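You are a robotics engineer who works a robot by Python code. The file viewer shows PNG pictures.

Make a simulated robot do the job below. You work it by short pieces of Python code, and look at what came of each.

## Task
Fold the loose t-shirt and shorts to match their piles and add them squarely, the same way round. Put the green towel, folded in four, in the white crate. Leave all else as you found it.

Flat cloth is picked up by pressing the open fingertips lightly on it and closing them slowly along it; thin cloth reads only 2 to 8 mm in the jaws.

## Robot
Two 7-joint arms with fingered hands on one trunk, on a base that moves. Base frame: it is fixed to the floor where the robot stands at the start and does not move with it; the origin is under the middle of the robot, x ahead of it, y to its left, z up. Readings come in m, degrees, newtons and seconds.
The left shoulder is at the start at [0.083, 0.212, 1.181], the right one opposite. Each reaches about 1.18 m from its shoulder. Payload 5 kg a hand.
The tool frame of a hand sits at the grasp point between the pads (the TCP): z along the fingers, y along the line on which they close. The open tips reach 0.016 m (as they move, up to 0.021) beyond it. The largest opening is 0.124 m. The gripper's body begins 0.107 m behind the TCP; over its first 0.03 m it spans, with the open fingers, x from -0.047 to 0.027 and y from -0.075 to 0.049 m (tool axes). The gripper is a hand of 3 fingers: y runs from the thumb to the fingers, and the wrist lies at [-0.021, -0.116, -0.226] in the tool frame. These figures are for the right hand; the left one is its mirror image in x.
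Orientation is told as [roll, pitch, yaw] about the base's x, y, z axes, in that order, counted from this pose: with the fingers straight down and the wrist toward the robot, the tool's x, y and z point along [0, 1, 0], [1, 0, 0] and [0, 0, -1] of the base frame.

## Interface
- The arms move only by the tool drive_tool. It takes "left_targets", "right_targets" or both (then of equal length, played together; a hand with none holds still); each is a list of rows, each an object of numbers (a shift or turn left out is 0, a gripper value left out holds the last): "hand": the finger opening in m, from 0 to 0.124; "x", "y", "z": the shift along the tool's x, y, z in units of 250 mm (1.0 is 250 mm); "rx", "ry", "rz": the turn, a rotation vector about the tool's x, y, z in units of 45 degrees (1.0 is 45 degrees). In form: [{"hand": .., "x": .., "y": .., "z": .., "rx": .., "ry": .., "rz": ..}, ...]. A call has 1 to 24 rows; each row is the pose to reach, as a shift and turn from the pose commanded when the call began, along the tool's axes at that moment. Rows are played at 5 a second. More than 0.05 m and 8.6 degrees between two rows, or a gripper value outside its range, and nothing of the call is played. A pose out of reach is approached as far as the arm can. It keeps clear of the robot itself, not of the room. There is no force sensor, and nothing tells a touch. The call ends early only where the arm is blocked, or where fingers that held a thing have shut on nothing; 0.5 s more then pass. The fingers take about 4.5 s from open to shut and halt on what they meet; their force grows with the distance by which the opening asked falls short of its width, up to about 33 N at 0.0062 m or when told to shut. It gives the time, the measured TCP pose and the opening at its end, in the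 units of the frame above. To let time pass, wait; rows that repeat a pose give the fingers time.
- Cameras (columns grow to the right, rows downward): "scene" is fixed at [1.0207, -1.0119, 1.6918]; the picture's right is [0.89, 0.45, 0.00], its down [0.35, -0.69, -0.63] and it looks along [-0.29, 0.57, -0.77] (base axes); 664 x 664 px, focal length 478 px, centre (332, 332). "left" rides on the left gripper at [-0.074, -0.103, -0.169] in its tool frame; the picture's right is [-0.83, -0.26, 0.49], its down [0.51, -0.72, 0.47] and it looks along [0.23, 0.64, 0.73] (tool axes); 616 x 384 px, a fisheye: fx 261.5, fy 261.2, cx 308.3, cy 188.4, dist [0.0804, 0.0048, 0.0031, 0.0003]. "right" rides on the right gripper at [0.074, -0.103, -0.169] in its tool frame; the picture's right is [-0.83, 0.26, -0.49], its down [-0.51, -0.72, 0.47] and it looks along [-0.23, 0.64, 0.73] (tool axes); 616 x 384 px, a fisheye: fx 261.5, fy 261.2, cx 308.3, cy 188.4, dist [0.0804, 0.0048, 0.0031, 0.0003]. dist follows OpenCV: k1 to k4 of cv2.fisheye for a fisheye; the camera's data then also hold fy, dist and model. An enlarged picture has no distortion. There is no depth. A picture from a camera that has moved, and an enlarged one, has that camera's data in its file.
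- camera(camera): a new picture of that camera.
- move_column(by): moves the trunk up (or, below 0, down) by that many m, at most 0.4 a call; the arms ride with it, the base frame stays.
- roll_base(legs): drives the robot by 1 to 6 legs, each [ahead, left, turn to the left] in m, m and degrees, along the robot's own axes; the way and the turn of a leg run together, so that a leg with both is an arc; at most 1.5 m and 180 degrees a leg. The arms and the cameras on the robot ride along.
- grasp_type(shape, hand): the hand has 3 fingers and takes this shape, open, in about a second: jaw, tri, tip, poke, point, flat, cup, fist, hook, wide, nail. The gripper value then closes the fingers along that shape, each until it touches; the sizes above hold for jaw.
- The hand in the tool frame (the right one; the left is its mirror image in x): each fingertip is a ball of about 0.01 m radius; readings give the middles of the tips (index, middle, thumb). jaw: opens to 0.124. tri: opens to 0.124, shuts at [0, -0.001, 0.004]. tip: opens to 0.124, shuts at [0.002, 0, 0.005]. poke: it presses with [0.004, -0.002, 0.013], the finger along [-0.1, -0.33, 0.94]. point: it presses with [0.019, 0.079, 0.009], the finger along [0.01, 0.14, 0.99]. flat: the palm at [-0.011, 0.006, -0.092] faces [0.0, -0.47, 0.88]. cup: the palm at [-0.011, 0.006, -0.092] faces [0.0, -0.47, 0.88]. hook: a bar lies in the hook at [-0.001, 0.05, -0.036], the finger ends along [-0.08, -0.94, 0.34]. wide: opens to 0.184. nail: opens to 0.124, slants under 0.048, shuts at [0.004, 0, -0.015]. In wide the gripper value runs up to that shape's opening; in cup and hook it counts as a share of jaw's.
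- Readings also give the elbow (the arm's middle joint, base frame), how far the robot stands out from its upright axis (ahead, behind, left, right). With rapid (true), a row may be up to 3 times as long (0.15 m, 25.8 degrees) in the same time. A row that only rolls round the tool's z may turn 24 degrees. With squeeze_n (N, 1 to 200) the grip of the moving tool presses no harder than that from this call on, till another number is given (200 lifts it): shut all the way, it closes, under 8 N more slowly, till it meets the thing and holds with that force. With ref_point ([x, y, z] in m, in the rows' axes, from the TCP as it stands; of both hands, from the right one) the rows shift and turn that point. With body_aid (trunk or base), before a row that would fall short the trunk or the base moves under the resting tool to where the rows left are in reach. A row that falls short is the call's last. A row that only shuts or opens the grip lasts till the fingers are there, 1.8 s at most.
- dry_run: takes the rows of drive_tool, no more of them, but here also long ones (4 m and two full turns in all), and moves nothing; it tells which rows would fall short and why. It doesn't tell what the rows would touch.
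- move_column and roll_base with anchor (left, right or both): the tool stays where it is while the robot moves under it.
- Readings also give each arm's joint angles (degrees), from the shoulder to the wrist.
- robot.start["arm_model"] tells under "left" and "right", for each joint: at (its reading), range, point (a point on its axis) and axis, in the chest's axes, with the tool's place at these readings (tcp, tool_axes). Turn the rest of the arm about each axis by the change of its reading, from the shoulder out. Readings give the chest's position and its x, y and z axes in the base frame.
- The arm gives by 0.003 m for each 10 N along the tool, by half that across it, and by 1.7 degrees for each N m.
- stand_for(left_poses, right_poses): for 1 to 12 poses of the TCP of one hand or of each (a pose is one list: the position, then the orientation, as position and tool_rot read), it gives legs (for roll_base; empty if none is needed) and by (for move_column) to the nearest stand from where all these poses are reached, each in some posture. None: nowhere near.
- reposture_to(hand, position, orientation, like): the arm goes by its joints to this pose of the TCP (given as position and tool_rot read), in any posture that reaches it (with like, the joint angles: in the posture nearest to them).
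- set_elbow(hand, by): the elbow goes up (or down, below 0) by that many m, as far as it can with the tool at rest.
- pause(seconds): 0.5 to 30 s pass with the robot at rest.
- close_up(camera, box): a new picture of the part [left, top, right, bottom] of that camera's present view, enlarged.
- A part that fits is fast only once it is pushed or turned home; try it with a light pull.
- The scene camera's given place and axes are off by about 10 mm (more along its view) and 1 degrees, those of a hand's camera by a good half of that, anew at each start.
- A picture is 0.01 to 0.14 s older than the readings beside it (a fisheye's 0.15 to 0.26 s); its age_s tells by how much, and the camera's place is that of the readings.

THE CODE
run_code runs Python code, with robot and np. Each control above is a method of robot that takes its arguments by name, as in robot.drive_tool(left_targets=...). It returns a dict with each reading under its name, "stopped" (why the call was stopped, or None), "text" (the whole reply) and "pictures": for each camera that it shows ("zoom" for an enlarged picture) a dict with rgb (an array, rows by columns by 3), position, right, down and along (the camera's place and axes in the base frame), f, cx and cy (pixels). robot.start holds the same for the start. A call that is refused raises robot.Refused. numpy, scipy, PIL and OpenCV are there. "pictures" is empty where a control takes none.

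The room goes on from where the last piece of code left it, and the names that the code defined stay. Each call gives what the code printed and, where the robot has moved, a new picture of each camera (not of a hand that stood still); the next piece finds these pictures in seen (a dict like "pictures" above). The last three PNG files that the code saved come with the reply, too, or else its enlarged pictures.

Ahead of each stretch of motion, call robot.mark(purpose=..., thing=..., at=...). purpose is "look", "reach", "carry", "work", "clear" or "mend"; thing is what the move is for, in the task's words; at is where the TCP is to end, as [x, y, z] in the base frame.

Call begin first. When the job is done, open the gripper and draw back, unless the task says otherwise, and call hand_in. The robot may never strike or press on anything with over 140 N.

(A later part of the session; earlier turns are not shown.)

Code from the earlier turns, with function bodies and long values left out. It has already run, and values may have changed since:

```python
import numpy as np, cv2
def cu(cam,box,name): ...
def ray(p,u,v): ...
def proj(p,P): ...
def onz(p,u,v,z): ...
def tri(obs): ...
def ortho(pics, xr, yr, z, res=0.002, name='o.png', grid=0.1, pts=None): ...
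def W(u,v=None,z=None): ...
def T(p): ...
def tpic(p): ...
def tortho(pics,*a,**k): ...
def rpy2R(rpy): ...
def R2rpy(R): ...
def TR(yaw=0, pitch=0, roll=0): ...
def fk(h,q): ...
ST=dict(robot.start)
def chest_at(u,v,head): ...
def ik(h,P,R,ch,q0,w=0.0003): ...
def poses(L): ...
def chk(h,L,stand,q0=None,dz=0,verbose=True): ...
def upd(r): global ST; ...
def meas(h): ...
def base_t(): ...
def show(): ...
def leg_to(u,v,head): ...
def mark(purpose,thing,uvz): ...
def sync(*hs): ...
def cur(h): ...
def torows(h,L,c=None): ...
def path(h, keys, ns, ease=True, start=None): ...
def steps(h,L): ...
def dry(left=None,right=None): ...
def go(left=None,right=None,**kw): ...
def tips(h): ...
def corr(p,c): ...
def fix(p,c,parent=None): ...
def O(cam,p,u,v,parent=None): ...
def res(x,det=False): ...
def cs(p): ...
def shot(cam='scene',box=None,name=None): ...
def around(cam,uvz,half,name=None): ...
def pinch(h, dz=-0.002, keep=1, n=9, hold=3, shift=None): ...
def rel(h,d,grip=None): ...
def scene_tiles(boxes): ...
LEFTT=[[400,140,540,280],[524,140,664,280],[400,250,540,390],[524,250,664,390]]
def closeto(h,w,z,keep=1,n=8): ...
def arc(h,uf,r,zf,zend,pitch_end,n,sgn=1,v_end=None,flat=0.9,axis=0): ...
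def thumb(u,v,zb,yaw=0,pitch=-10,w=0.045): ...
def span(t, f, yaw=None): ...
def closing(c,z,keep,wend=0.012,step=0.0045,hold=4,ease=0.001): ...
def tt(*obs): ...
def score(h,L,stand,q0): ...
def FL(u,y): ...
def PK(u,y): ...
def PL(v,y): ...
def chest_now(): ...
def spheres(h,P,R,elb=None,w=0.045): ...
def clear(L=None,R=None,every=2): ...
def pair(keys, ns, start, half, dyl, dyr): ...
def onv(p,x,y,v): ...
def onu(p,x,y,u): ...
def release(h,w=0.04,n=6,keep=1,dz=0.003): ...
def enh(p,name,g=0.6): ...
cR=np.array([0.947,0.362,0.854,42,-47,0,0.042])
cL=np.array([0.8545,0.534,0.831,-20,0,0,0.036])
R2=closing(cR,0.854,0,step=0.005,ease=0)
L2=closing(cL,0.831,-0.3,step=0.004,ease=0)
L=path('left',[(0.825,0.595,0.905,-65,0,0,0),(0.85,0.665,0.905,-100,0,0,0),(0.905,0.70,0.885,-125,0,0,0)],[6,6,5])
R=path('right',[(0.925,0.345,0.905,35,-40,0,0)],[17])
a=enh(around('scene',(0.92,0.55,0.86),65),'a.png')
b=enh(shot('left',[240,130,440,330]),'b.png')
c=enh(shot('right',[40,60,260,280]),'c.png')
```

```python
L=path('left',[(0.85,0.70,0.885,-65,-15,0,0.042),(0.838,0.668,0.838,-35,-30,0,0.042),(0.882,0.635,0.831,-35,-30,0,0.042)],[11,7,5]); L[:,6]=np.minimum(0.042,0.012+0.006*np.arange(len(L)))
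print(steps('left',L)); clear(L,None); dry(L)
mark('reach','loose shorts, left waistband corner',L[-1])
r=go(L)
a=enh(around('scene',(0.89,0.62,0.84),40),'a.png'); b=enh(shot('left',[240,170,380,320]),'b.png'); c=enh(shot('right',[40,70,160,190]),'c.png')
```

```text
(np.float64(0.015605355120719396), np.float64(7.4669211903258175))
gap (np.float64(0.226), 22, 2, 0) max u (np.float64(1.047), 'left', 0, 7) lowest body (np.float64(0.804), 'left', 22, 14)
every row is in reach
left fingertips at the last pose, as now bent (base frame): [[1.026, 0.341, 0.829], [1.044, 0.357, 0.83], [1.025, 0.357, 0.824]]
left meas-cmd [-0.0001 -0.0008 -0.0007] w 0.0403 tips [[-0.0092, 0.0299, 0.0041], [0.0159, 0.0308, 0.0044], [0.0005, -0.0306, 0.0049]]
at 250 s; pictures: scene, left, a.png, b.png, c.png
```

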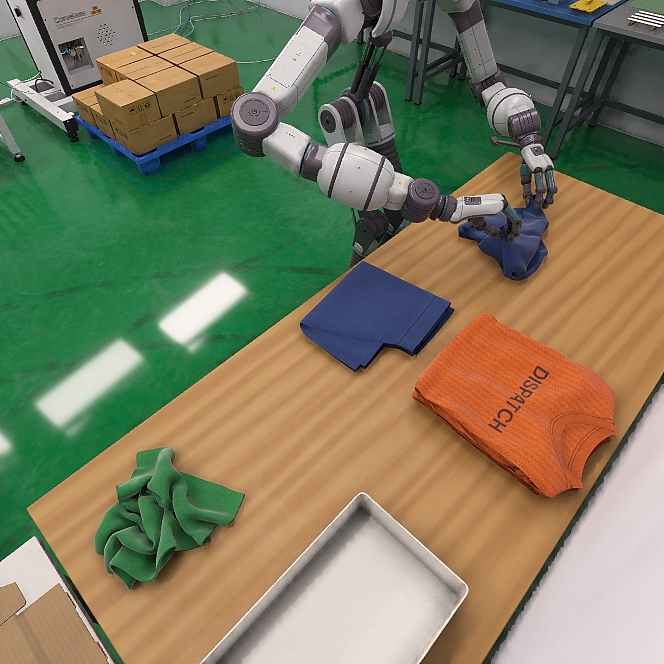

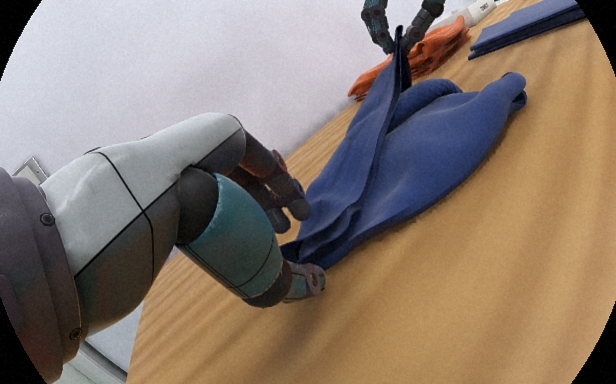

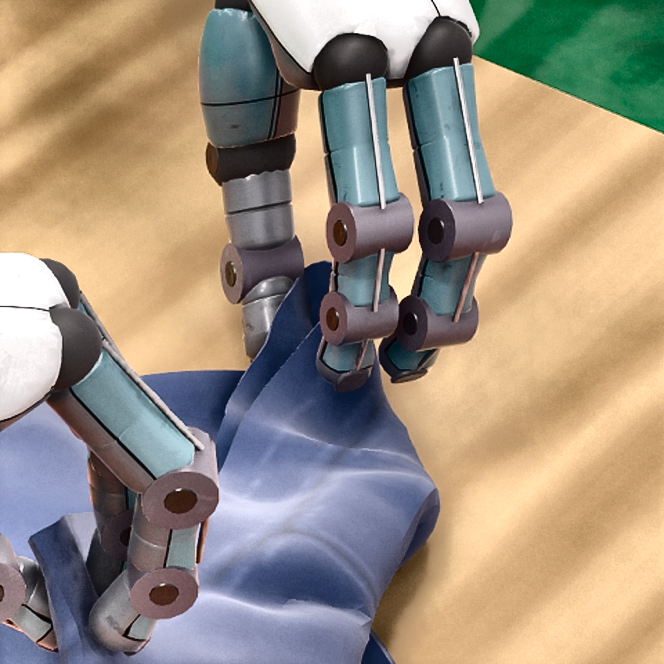

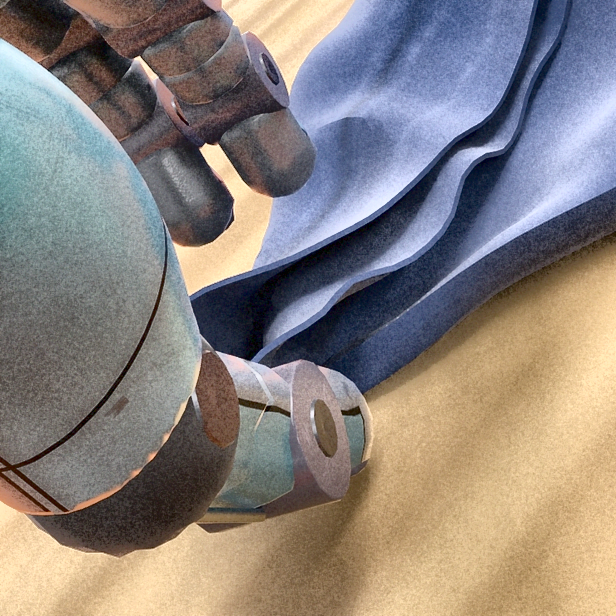

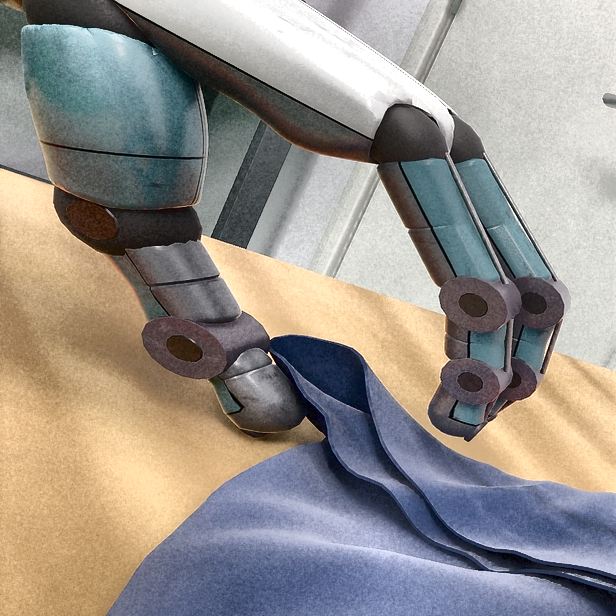

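```python
c=np.array([0.884,0.631,0.831,-35,-30,0,0.041])
L=np.r_[[c],closing(c,0.830,0.3,step=0.005,ease=0)]
mark('work','loose shorts, pinch the left corner',L[-1])
r=go(left=L,squeeze_n=11)
L=path('left',[(0.90,0.655,0.93,-25,-30,0,0),(0.93,0.68,1.12,-12,-32,0,0),(0.98,0.695,1.38,-10,-40,0,0)],[5,7,10])
R=path('right',[(0.92,0.345,0.96,28,-36,0,0),(0.93,0.355,1.12,14,-34,0,0),(0.98,0.365,1.38,10,-40,0,0)],[5,7,10])
clear(L,R); dry(L,R)
mark('work','loose shorts, lift and spread',L[-1])
r=go(L,R); show()
a=enh(around('scene',(0.98,0.53,1.12),125),'a.png')
```

```text
left meas-cmd [-0.0005 -0.0005 -0.0005] w 0.0063 tips [[-0.0078, 0.0123, 0.0038], [0.0161, 0.0098, 0.0042], [0.0002, -0.0088, 0.0022]]
gap (np.float64(0.205), 21, 8, 8) max u (np.float64(1.028), 'right', 21, 2) lowest body (np.float64(0.816), 'left', 4, 14)
every row is in reach
left fingertips at the last pose, as now bent (base frame): [[1.146, 0.371, 1.384], [1.156, 0.394, 1.383], [1.135, 0.386, 1.373]]
right fingertips at the last pose, as now bent (base frame): [[1.057, 0.071, 1.385], [1.054, 0.047, 1.385], [1.039, 0.065, 1.374]]
left meas-cmd [-0.0011 -0.     -0.0004] w 0.005 tips [[-0.0092, 0.0121, 0.0056], [0.0162, 0.0084, 0.0041], [-0.001, -0.0079, 0.0016]]
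right meas-cmd [-0.0005 -0.0001 -0.0011] w 0.0084 tips [[0.0088, 0.0117, 0.0038], [-0.015, 0.0108, 0.0032], [0.0018, -0.0085, 0.0024]]
left uvz [0.9789 0.695  1.3796] yaw,pitch,roll [-10.  -39.8  -0.1] w 0.005 q [ 79  13 -26 123  12 -96  28] elb [0.71 0.97 1.09]
right uvz [0.9795 0.3649 1.3789] yaw,pitch,roll [  9.8 -39.6   0.7] w 0.0084 q [ 90  69 -42 122  49 -58  45] elb [0.49 0.01 1.27]
base [0.2476 0.6632 0.6   ] chest [0.2795 0.6642 1.3142] t 260.0
at 260 s; pictures: scene, right, left, a.png
```

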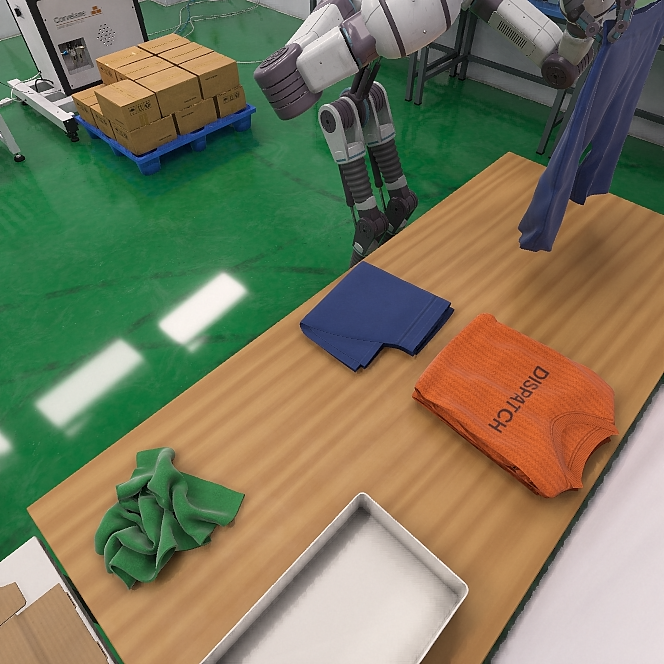

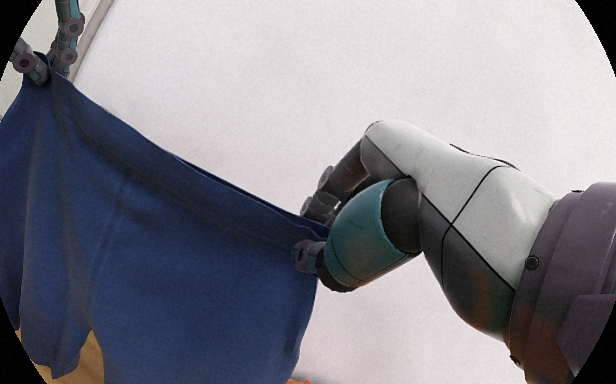

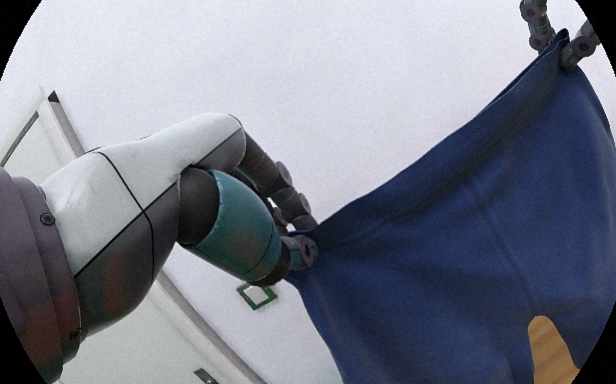

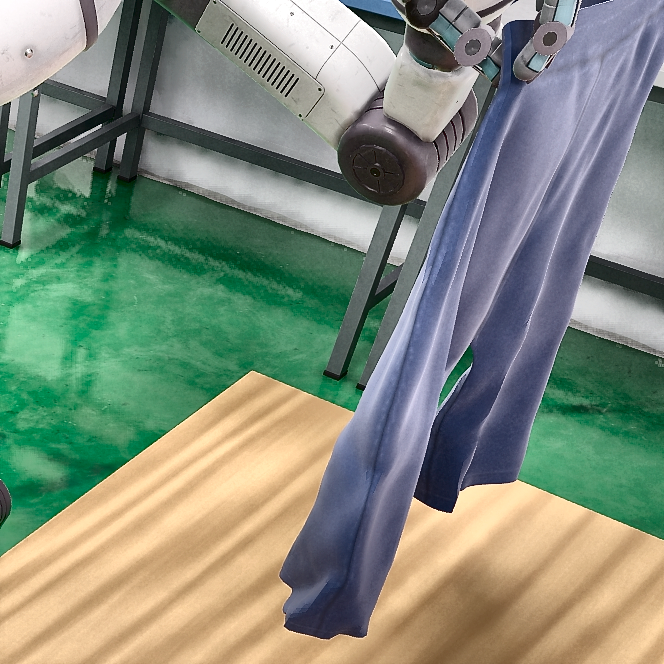

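```python
b=enh(shot('left',[350,60,616,384]),'b.png'); c=enh(shot('right',[0,80,300,384]),'c.png'); a=enh(shot('scene',[554,0,664,110]),'a.png')
```

```text
at 263 s; pictures: b.png, c.png, a.png
```

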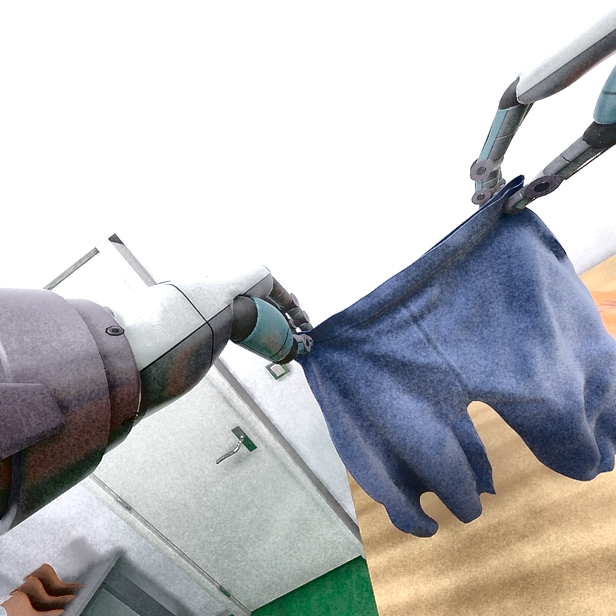

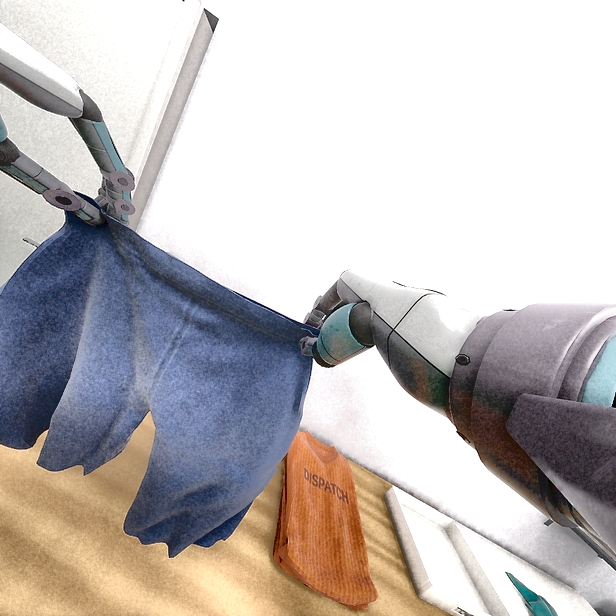

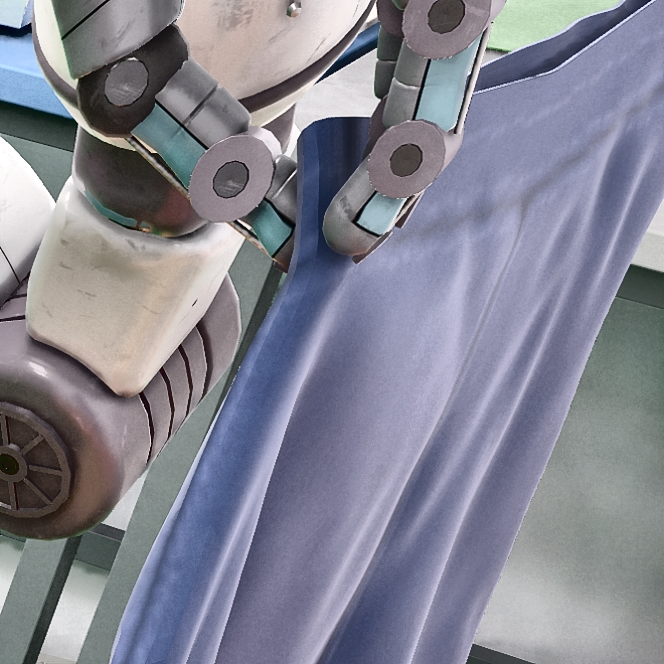

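```python
L,R=pair([(0.79,0.53,1.37,0,-14),(0.77,0.53,1.31,0,-8),(0.87,0.53,1.17,0,-3),(1.03,0.53,0.99,0,3),(1.16,0.53,0.875,0,8)],[8,3,6,8,7],(0.98,0.53,1.38,0,-40),0.165,-10,10)
print(steps('left',L)); clear(L,R); dry(L[:24],R[:24])
chk('left',[L[-1][:6]],tuple(base_t()),q0=ST['left_joint angles']);chk('right',[R[-1][:6]],tuple(base_t()),q0=ST['right_joint angles']);
```

```text
(np.float64(0.03326194881365813), np.float64(4.362661037604458))
gap (np.float64(0.168), 30, 8, 8) max u (np.float64(1.243), 'right', 31, 2) lowest body (np.float64(0.922), 'left', 31, 4)
every row is in reach
left fingertips at the last pose, as now bent (base frame): [[1.175, 0.36, 1.004], [1.183, 0.384, 1.005], [1.161, 0.376, 1.007]]
right fingertips at the last pose, as now bent (base frame): [[1.086, 0.064, 1.005], [1.082, 0.041, 1.006], [1.065, 0.06, 1.008]]
l [  1.16    0.695   0.875 -10.      8.      0.   ] err 0.000 0.0 [ 70   5 -31  64  20 -78  15] elb [0.68 0.9  1.02]
r [ 1.16   0.365  0.875 10.     8.     0.   ] err 0.000 0.0 [ 81  38 -59  66  58 -62  14] elb [0.66 0.19 1.13]
at 266 s; pictures: scene
```

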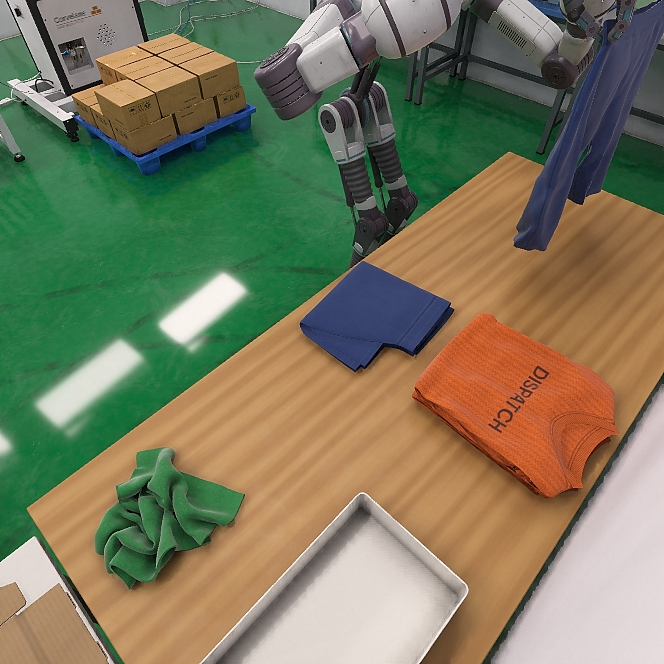

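```python
mark('work','loose shorts, lay them flat',(1.28,0.695,0.835))
r=go(L,R)
SH=[[430,170,560,300],[520,170,650,300],[440,230,600,390]]
tortho(scene_tiles(SH),(0.6,1.4),(0.1,0.95),0.806,res=0.001,name='o.png',grid=0.05);
a=enh(around('scene',(0.92,0.53,0.82),100),'a.png')
```

```text
left meas-cmd [ 0.0006 -0.0022  0.0014] w 0.0053 tips [[-0.0092, 0.0121, 0.0056], [0.0163, 0.0094, 0.0033], [-0.001, -0.0079, 0.0016]]
right meas-cmd [0.0006 0.0016 0.001 ] w 0.0048 tips [[0.0093, 0.0124, 0.0045], [-0.0155, 0.0086, 0.003], [0.0018, -0.0085, 0.0024]]
at 274 s; pictures: scene, right, left, o.png, a.png
```

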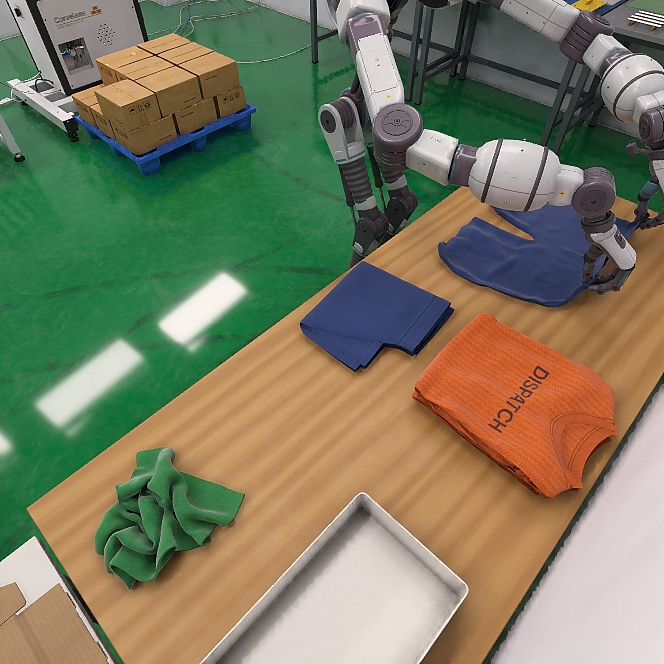

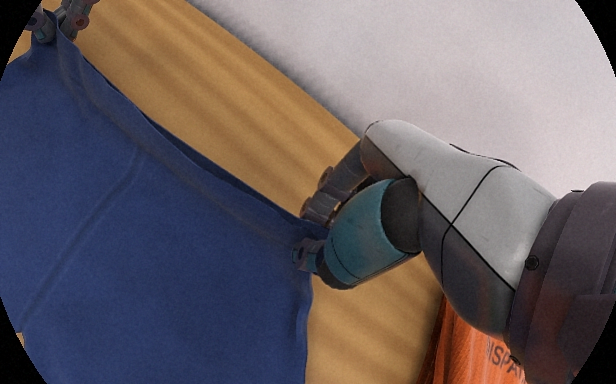

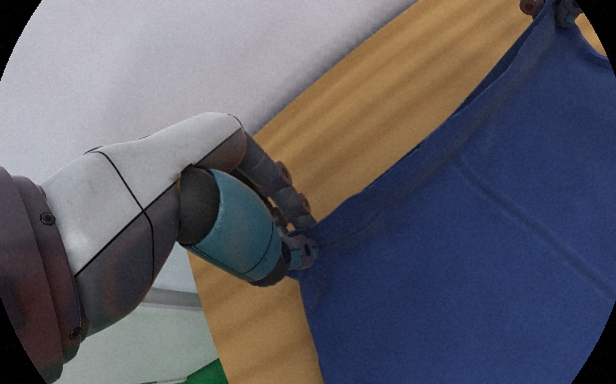

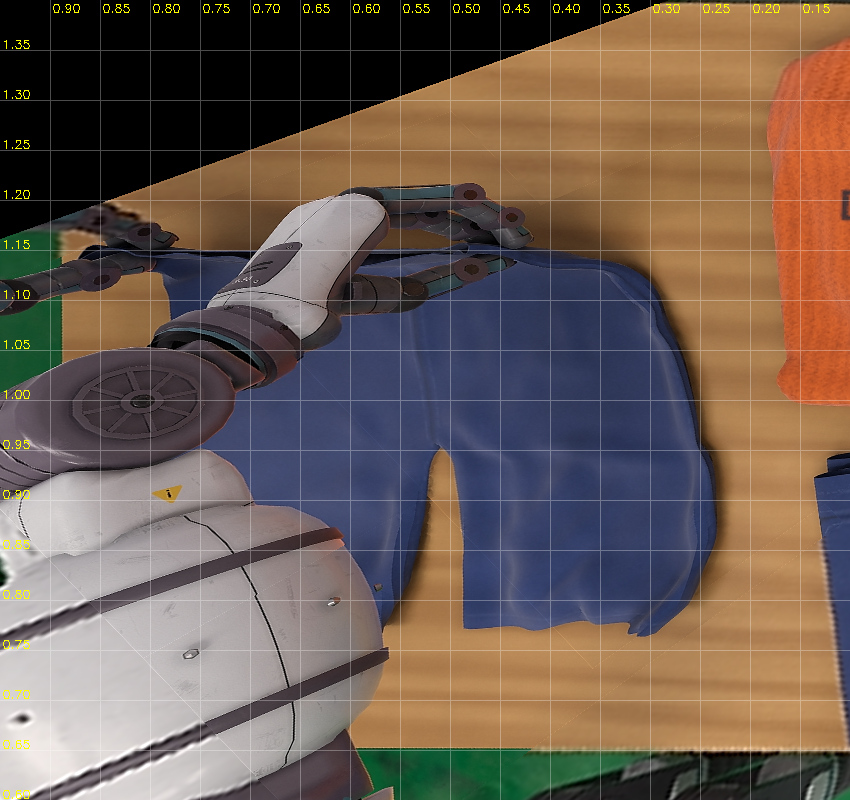

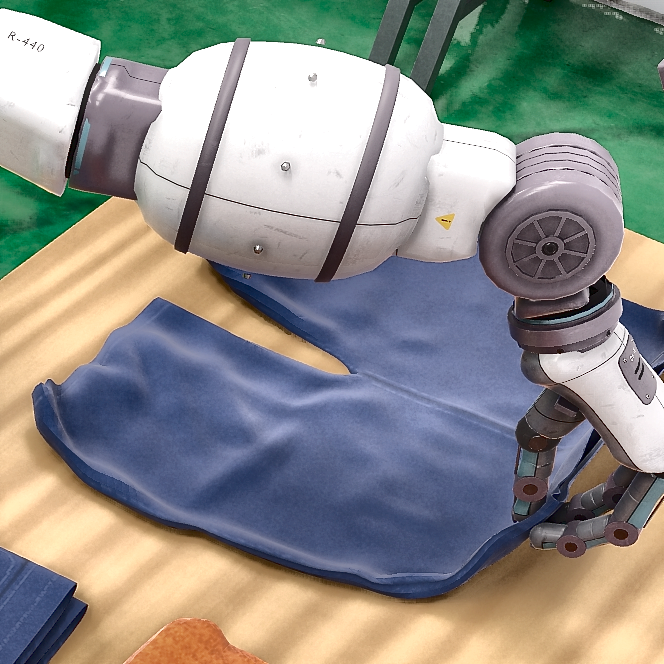

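```python
show()
import inspect
ps=shot('scene',[0,0,664,664],'s0.png')
pl=shot('left',[0,0,616,384],'l0.png')
pr=shot('right',[0,0,616,384],'r0.png')
```

```text
left uvz [1.1606 0.6928 0.8764] yaw,pitch,roll [-10.3   7.8  -0.1] w 0.0053 q [ 91  19 -78  63  54 -62  37] elb [0.73 1.   1.16]
right uvz [1.1606 0.3666 0.876 ] yaw,pitch,roll [10.   8.1  0.5] w 0.0048 q [ 82  38 -62  65  60 -61  14] elb [0.66 0.19 1.14]
base [0.2476 0.6632 0.6   ] chest [0.2802 0.6641 1.3143] t 273.2
at 274 s; pictures: s0.png, l0.png, r0.png
```

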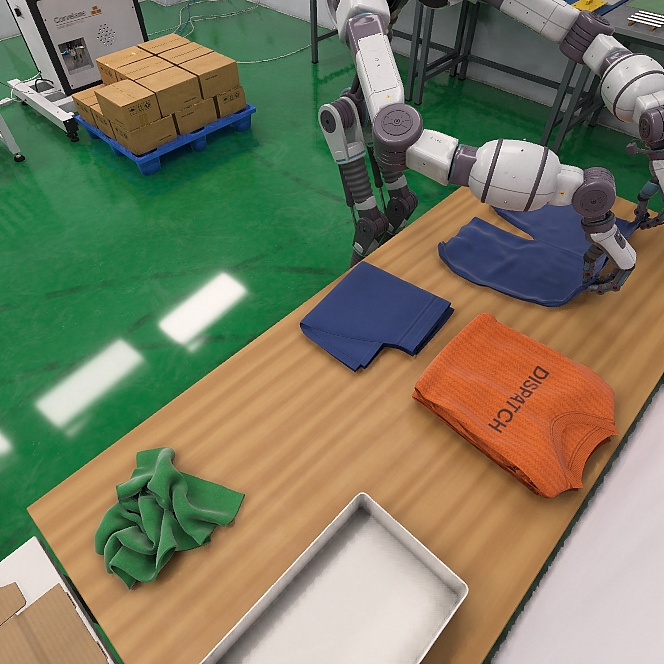

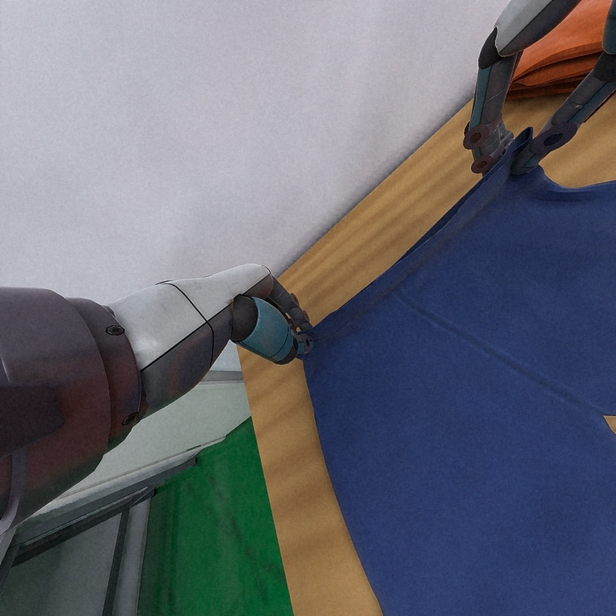

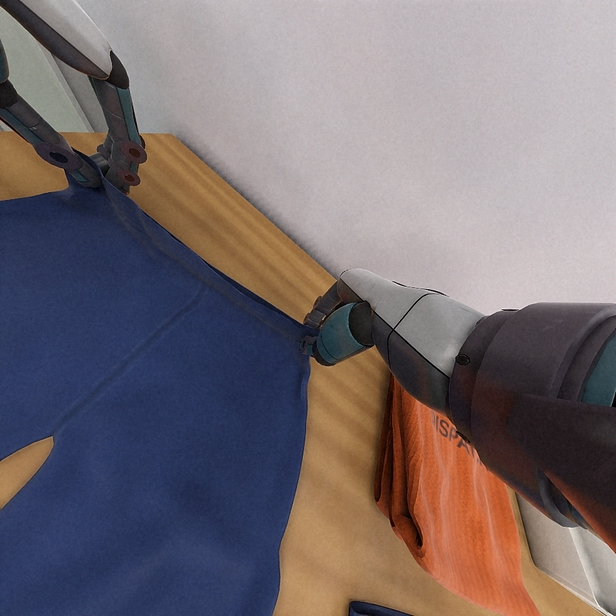

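```python
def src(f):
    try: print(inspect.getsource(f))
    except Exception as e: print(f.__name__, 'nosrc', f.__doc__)
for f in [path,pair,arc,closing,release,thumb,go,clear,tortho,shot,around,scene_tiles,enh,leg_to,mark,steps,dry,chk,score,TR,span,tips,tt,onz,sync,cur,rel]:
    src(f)
print(LEFTT,SH)
p=around('scene',(0.95,0.5,0.8),110,'a.png'); enh(p,'a.png')
```

```text
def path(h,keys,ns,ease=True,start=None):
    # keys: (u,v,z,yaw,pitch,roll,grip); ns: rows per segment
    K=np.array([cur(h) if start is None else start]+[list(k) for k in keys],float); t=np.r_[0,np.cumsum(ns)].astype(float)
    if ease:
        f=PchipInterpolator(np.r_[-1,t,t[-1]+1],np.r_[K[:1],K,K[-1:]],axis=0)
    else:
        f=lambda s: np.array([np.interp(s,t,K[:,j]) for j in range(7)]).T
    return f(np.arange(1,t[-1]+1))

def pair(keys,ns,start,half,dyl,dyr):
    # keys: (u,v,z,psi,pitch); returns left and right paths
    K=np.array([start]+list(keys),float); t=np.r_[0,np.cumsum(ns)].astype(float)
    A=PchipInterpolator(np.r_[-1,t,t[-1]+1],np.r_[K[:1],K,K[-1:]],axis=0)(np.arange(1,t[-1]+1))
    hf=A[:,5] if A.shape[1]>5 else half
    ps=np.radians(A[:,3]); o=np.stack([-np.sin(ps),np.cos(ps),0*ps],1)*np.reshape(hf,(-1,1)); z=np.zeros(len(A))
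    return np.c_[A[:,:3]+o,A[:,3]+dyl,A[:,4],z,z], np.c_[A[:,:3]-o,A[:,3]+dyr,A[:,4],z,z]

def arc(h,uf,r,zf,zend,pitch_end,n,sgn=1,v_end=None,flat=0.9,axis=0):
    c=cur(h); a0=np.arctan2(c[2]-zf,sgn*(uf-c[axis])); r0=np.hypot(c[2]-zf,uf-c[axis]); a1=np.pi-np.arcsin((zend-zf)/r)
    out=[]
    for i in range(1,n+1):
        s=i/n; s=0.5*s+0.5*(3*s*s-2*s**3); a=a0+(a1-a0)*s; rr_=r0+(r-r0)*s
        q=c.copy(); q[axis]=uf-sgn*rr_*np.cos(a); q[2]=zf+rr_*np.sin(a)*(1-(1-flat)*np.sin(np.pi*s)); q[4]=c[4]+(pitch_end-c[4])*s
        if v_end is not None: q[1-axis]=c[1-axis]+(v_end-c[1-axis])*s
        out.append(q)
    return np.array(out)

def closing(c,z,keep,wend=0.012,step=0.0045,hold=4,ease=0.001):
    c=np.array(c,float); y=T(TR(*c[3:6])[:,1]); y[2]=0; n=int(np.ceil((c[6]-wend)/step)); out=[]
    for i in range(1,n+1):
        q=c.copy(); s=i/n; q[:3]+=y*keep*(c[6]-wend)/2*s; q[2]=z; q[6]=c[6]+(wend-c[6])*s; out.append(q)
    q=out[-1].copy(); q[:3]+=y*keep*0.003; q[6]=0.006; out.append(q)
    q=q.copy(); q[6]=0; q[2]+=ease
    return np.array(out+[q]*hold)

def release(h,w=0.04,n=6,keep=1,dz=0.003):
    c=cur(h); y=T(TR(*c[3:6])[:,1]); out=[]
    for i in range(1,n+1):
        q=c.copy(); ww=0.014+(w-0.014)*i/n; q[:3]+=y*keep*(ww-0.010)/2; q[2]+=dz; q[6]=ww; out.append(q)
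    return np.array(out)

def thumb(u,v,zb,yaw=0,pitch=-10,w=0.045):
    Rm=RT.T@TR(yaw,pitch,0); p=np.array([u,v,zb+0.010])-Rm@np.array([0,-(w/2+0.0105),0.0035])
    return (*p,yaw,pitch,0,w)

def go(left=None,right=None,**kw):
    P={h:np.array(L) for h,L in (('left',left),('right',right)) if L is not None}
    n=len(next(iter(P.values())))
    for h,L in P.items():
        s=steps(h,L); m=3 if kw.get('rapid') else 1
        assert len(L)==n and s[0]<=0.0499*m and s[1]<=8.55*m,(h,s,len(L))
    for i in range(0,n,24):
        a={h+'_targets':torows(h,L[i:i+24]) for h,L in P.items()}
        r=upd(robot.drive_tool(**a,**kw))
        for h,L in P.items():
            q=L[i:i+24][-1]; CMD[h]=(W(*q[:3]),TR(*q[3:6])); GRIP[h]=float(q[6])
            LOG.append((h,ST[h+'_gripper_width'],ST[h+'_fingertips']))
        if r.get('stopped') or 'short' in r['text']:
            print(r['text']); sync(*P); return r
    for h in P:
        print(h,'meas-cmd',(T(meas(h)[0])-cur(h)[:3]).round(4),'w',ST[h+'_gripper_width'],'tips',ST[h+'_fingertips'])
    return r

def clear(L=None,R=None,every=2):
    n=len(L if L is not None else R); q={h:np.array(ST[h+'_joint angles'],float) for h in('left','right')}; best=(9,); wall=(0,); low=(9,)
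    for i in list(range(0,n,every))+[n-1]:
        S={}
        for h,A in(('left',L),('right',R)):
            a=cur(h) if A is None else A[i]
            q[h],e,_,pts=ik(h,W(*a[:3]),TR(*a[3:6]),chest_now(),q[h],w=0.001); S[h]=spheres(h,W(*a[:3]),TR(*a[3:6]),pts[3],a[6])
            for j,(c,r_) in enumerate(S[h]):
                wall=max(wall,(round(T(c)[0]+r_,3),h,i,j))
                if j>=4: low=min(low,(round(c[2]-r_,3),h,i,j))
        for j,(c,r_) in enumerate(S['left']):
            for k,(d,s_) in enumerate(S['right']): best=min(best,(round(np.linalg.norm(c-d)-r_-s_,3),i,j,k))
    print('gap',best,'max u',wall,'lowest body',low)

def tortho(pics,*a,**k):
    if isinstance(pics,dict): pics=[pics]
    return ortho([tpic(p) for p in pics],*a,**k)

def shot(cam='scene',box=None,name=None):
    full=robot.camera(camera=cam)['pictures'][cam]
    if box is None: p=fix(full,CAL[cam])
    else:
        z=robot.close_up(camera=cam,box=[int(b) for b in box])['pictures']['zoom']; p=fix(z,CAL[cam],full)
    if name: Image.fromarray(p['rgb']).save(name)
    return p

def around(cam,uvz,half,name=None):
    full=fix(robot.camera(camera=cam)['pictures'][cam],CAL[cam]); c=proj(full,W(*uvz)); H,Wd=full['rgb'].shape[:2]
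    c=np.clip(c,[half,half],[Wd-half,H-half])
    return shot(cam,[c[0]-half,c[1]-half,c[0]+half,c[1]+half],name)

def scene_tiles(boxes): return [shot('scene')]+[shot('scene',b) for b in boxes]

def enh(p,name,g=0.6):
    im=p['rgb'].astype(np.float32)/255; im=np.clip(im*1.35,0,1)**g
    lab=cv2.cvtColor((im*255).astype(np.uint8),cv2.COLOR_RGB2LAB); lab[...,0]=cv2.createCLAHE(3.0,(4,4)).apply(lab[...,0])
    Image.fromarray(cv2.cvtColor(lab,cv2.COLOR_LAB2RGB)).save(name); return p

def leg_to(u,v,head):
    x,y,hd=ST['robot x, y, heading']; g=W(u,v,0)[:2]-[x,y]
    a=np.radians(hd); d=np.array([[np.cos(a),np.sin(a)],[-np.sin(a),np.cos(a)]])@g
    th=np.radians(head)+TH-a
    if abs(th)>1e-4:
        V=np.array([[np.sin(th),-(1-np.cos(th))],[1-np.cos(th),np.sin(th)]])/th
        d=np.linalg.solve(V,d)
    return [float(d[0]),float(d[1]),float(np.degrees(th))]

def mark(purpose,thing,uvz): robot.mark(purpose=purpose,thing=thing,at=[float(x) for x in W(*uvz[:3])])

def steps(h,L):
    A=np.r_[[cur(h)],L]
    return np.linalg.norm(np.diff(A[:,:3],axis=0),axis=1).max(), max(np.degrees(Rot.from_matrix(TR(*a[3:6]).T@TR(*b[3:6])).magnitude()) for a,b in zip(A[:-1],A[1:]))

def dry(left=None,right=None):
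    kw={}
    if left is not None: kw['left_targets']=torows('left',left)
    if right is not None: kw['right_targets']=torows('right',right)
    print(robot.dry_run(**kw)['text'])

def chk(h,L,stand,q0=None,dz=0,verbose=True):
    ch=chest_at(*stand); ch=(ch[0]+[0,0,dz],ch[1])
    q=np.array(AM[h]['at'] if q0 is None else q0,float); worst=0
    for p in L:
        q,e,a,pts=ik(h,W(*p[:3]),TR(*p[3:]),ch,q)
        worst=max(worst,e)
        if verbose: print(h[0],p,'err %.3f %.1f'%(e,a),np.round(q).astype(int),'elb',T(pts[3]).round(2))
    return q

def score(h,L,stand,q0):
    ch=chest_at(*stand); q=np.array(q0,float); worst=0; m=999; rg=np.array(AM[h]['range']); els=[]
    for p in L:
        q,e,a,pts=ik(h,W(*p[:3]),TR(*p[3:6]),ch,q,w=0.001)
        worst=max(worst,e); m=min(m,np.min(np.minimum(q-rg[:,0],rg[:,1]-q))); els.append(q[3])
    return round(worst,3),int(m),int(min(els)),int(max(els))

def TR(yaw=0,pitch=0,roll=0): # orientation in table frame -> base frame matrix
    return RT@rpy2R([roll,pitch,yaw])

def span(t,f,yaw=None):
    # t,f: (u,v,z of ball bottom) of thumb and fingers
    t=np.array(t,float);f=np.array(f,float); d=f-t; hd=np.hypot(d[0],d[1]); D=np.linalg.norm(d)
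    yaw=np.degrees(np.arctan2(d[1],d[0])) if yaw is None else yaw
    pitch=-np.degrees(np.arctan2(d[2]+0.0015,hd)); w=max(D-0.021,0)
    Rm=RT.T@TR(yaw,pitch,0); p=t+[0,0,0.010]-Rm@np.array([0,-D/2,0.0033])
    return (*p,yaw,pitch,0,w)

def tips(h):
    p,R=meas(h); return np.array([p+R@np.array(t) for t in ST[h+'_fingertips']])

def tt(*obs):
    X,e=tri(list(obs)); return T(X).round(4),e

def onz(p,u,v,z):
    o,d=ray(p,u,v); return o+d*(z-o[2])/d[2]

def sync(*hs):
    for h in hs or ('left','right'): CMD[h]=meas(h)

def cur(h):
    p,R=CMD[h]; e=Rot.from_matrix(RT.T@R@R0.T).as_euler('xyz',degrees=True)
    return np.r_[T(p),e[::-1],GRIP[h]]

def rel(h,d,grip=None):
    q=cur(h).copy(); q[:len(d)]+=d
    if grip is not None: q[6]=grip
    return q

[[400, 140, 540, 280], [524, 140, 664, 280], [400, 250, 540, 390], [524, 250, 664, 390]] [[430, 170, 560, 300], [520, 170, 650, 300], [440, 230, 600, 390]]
at 274 s; pictures: a.png
```

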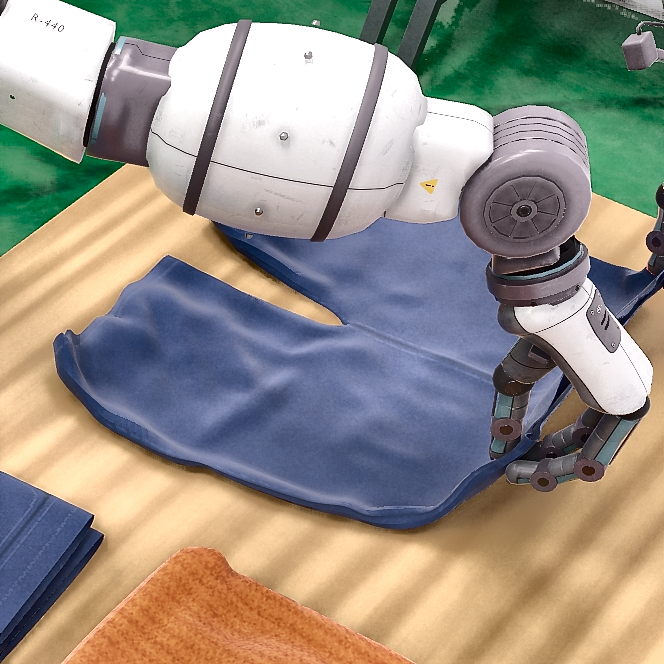

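```python
pl=shot('left'); pr=shot('right'); S=scene_tiles(SH)
tortho(S,(0.62,1.40),(0.10,0.92),0.803,0.001,'a.png',grid=0.1)
tortho([pl],(0.62,1.40),(0.10,0.92),0.803,0.001,'b.png',grid=0.1)
tortho([pr],(0.62,1.40),(0.10,0.92),0.803,0.001,'c.png',grid=0.1)
```

```text
at 274 s; pictures: a.png, b.png, c.png
```

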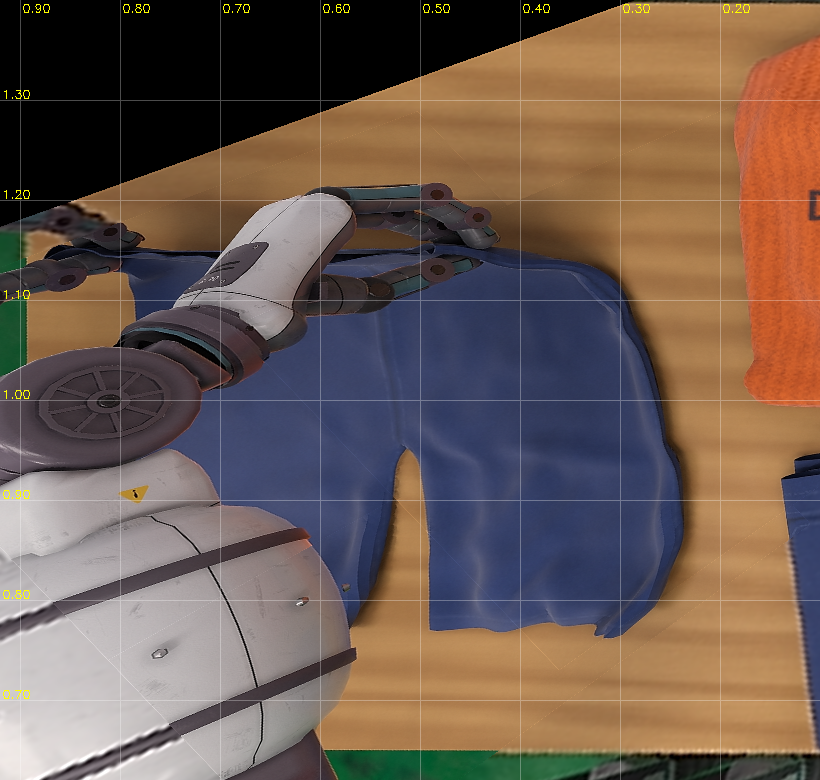

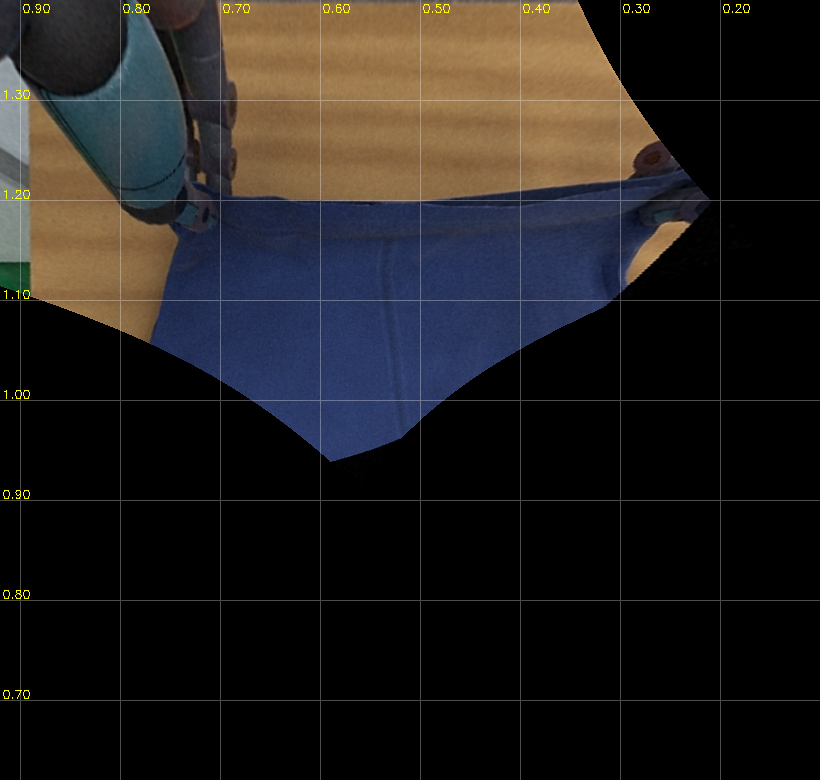

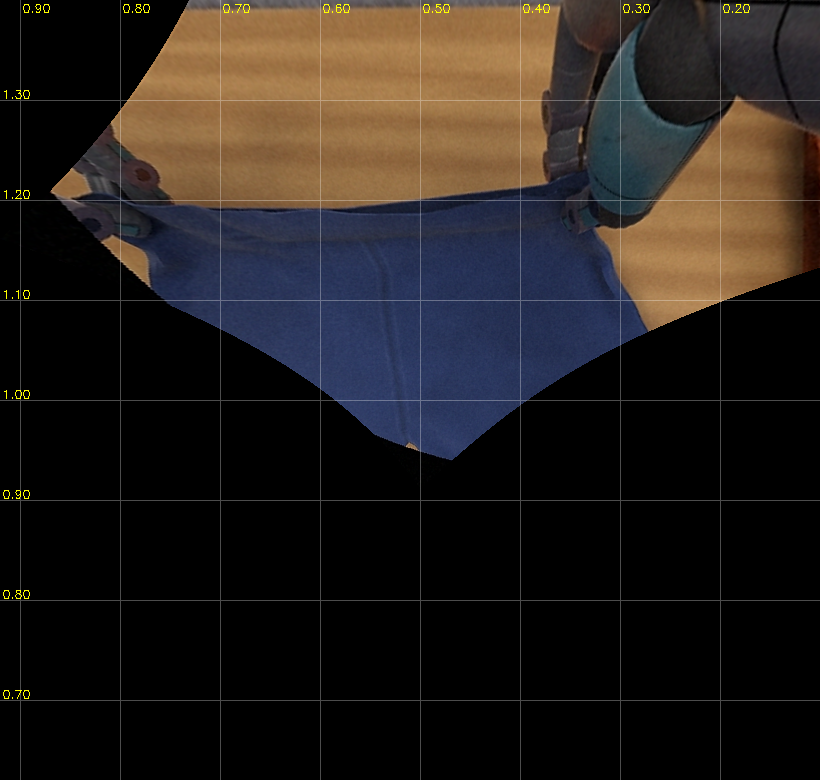

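```python
mark('work','shorts',(1.265,0.53,0.832))
upd(robot.roll_base(legs=[[0.08,0,0]])); sync(); show()
cl,cr=cur('left'),cur('right')
L=path('left',[(1.268,cl[1]-0.002,0.832,-10,18,0,0)],[6]); R=path('right',[(1.268,cr[1]+0.002,0.832,10,18,0,0)],[6])
clear(L,R); dry(L,R)
```

```text
left uvz [1.2395 0.6933 0.8779] yaw,pitch,roll [-10.2   7.5  -0.1] w 0.0053 q [ 91  19 -78  64  54 -62  38] elb [0.81 1.   1.16]
right uvz [1.2393 0.367  0.8773] yaw,pitch,roll [10.1  7.9  0.5] w 0.0048 q [ 82  38 -62  65  60 -61  14] elb [0.74 0.19 1.14]
base [0.3279 0.6646 0.4   ] chest [0.3582 0.6648 1.3144] t 275.4
gap (np.float64(0.149), 5, 8, 8) max u (np.float64(1.359), 'right', 5, 3) lowest body (np.float64(0.886), 'left', 5, 4)
every row is in reach
left fingertips at the last pose, as now bent (base frame): [[1.419, 0.282, 0.822], [1.428, 0.306, 0.825], [1.407, 0.298, 0.831]]
right fingertips at the last pose, as now bent (base frame): [[1.332, -0.006, 0.823], [1.327, -0.029, 0.825], [1.313, -0.011, 0.832]]
at 276 s; pictures: scene, right, left
```

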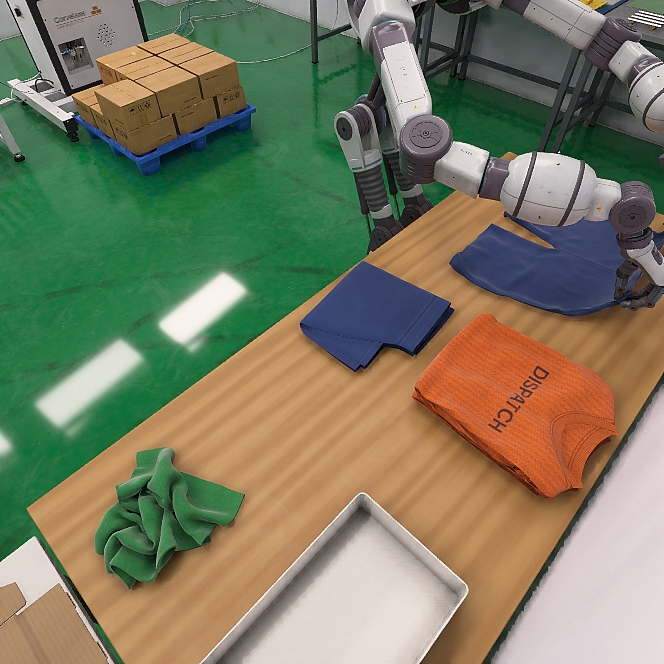

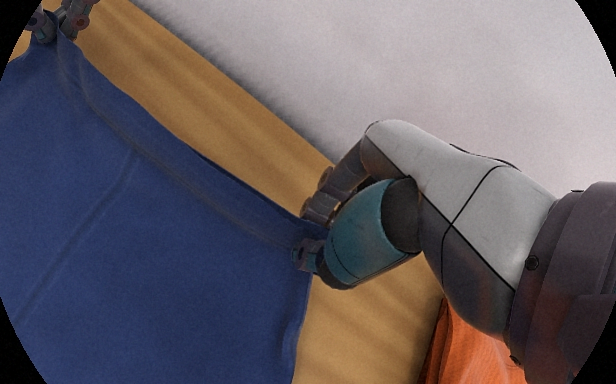

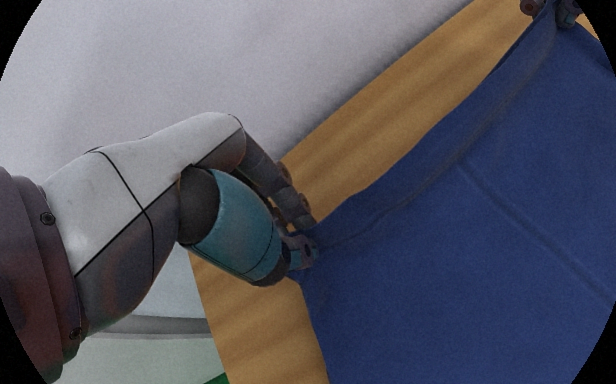

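```python
go(L,R)
mark('clear','shorts',(1.0,0.53,1.0))
Lr=release('left',w=0.04,n=5,keep=0.3,dz=0.004); Rr=release('right',w=0.04,n=5,keep=0.3,dz=0.004)
L2=path('left',[(1.275,0.70,0.90,-10,12,0,0.045),(0.98,0.80,1.02,-10,0,0,0.045)],[4,10],start=Lr[-1])
R2=path('right',[(1.275,0.36,0.90,10,12,0,0.045),(0.90,0.25,1.02,10,0,0,0.045)],[4,10],start=Rr[-1])
L=np.r_[Lr,L2]; R=np.r_[Rr,R2]; clear(L,R); print(steps('left',L),steps('right',R))
```

```text
left meas-cmd [ 0.0003  0.0003 -0.0003] w 0.0053 tips [[-0.0092, 0.0121, 0.0056], [0.0163, 0.0094, 0.0033], [-0.001, -0.0079, 0.0016]]
right meas-cmd [ 0.0007  0.0002 -0.0007] w 0.0046 tips [[0.0076, 0.0122, 0.004], [-0.0155, 0.0086, 0.003], [0.0018, -0.0085, 0.0024]]
gap (np.float64(0.147), 4, 8, 8) max u (np.float64(1.364), 'right', 4, 3) lowest body (np.float64(0.889), 'left', 2, 4)
(np.float64(0.04830289680801007), np.float64(1.9778225806451617)) (np.float64(0.05958493515628306), np.float64(1.9778225806451641))
at 278 s; pictures: scene, right, left
```

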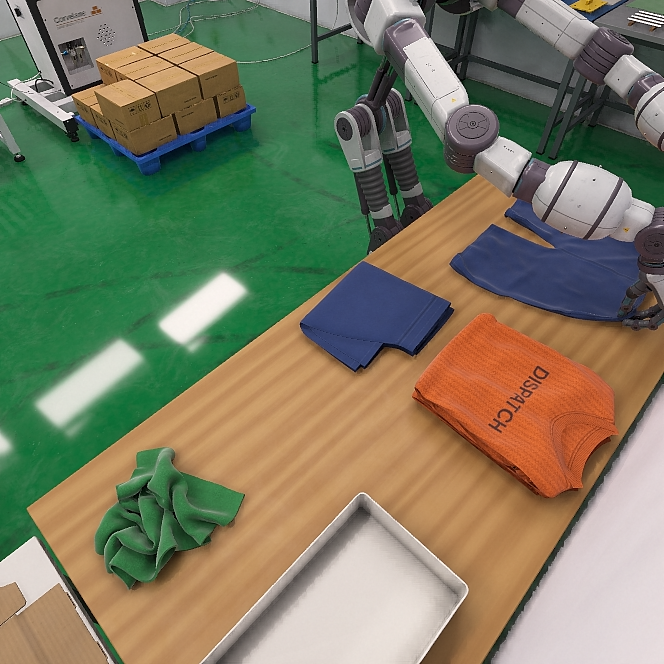

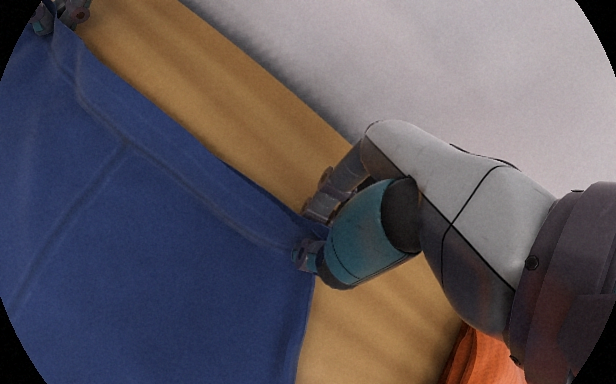

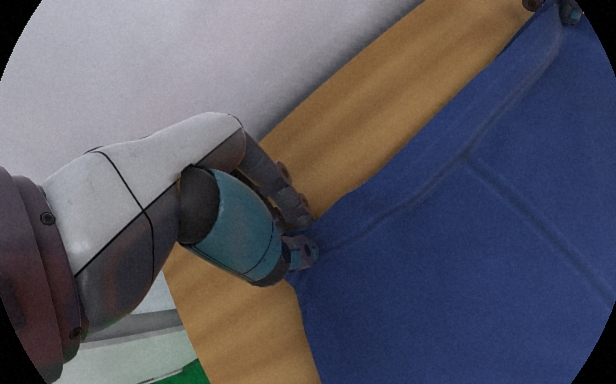

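```python
L2=path('left',[(1.288,0.70,0.885,-10,12,0,0.045),(1.0,0.80,1.0,-20,0,0,0.045)],[4,11],start=Lr[-1])
R2=path('right',[(1.288,0.36,0.885,10,12,0,0.045),(1.1,0.33,0.98,10,0,0,0.045),(0.86,0.27,1.0,15,0,0,0.045)],[4,5,6],start=Rr[-1])
L=np.r_[Lr,L2]; R=np.r_[Rr,R2]; clear(L,R); print(steps('left',L),steps('right',R))
if max(steps('left',L)[0],steps('right',R)[0])>0.0499:
    L2=path('left',[(1.288,0.70,0.885,-10,12,0,0.045),(1.0,0.80,1.0,-20,0,0,0.045)],[4,14],start=Lr[-1])
    R2=path('right',[(1.288,0.36,0.885,10,12,0,0.045),(1.1,0.33,0.98,10,0,0,0.045),(0.86,0.27,1.0,15,0,0,0.045)],[4,6,8],start=Rr[-1])
    L=np.r_[Lr,L2]; R=np.r_[Rr,R2]
go(L,R); show()
pl=shot('left'); pr=shot('right'); S=scene_tiles([[430,170,560,300],[520,170,650,300],[440,230,600,390],[540,220,664,344]])
tortho(S,(0.70,1.40),(0.10,0.92),0.803,0.001,'a.png',grid=0.1)
tortho([pl],(0.70,1.40),(0.10,0.92),0.803,0.001,'b.png',grid=0.1)
tortho([pr],(0.70,1.40),(0.10,0.92),0.803,0.001,'c.png',grid=0.1)
```

```text
gap (np.float64(0.147), 4, 8, 8) max u (np.float64(1.373), 'right', 8, 2) lowest body (np.float64(0.889), 'left', 2, 4)
(np.float64(0.04312040410895867), np.float64(1.9815647482014302)) (np.float64(0.05423641244746673), np.float64(3.1224406779661003))
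left meas-cmd [ 0.0012  0.0005 -0.0009] w 0.0458 tips [[-0.0091, 0.0321, 0.0047], [0.0155, 0.0315, 0.0046], [0.0011, -0.0339, 0.0028]]
right meas-cmd [ 0.0014 -0.0003 -0.0009] w 0.0451 tips [[0.0085, 0.032, 0.0046], [-0.0161, 0.0319, 0.0045], [0.0001, -0.0331, 0.0028]]
left uvz [1.0012 0.8005 0.9991] yaw,pitch,roll [-19.9   0.1  -0. ] w 0.0458 q [ 88  53 -75 119  51 -68  48] elb [0.67 1.24 1.2 ]
right uvz [0.8614 0.2697 0.9991] yaw,pitch,roll [14.9 -0.1 -0. ] w 0.0451 q [ 63  93 -57 131  62 -45  35] elb [ 0.4  -0.03  1.32]
base [0.328  0.6646 0.4   ] chest [0.3599 0.6647 1.3154] t 283.8
at 284 s; pictures: scene, right, left, a.png, b.png, c.png
```

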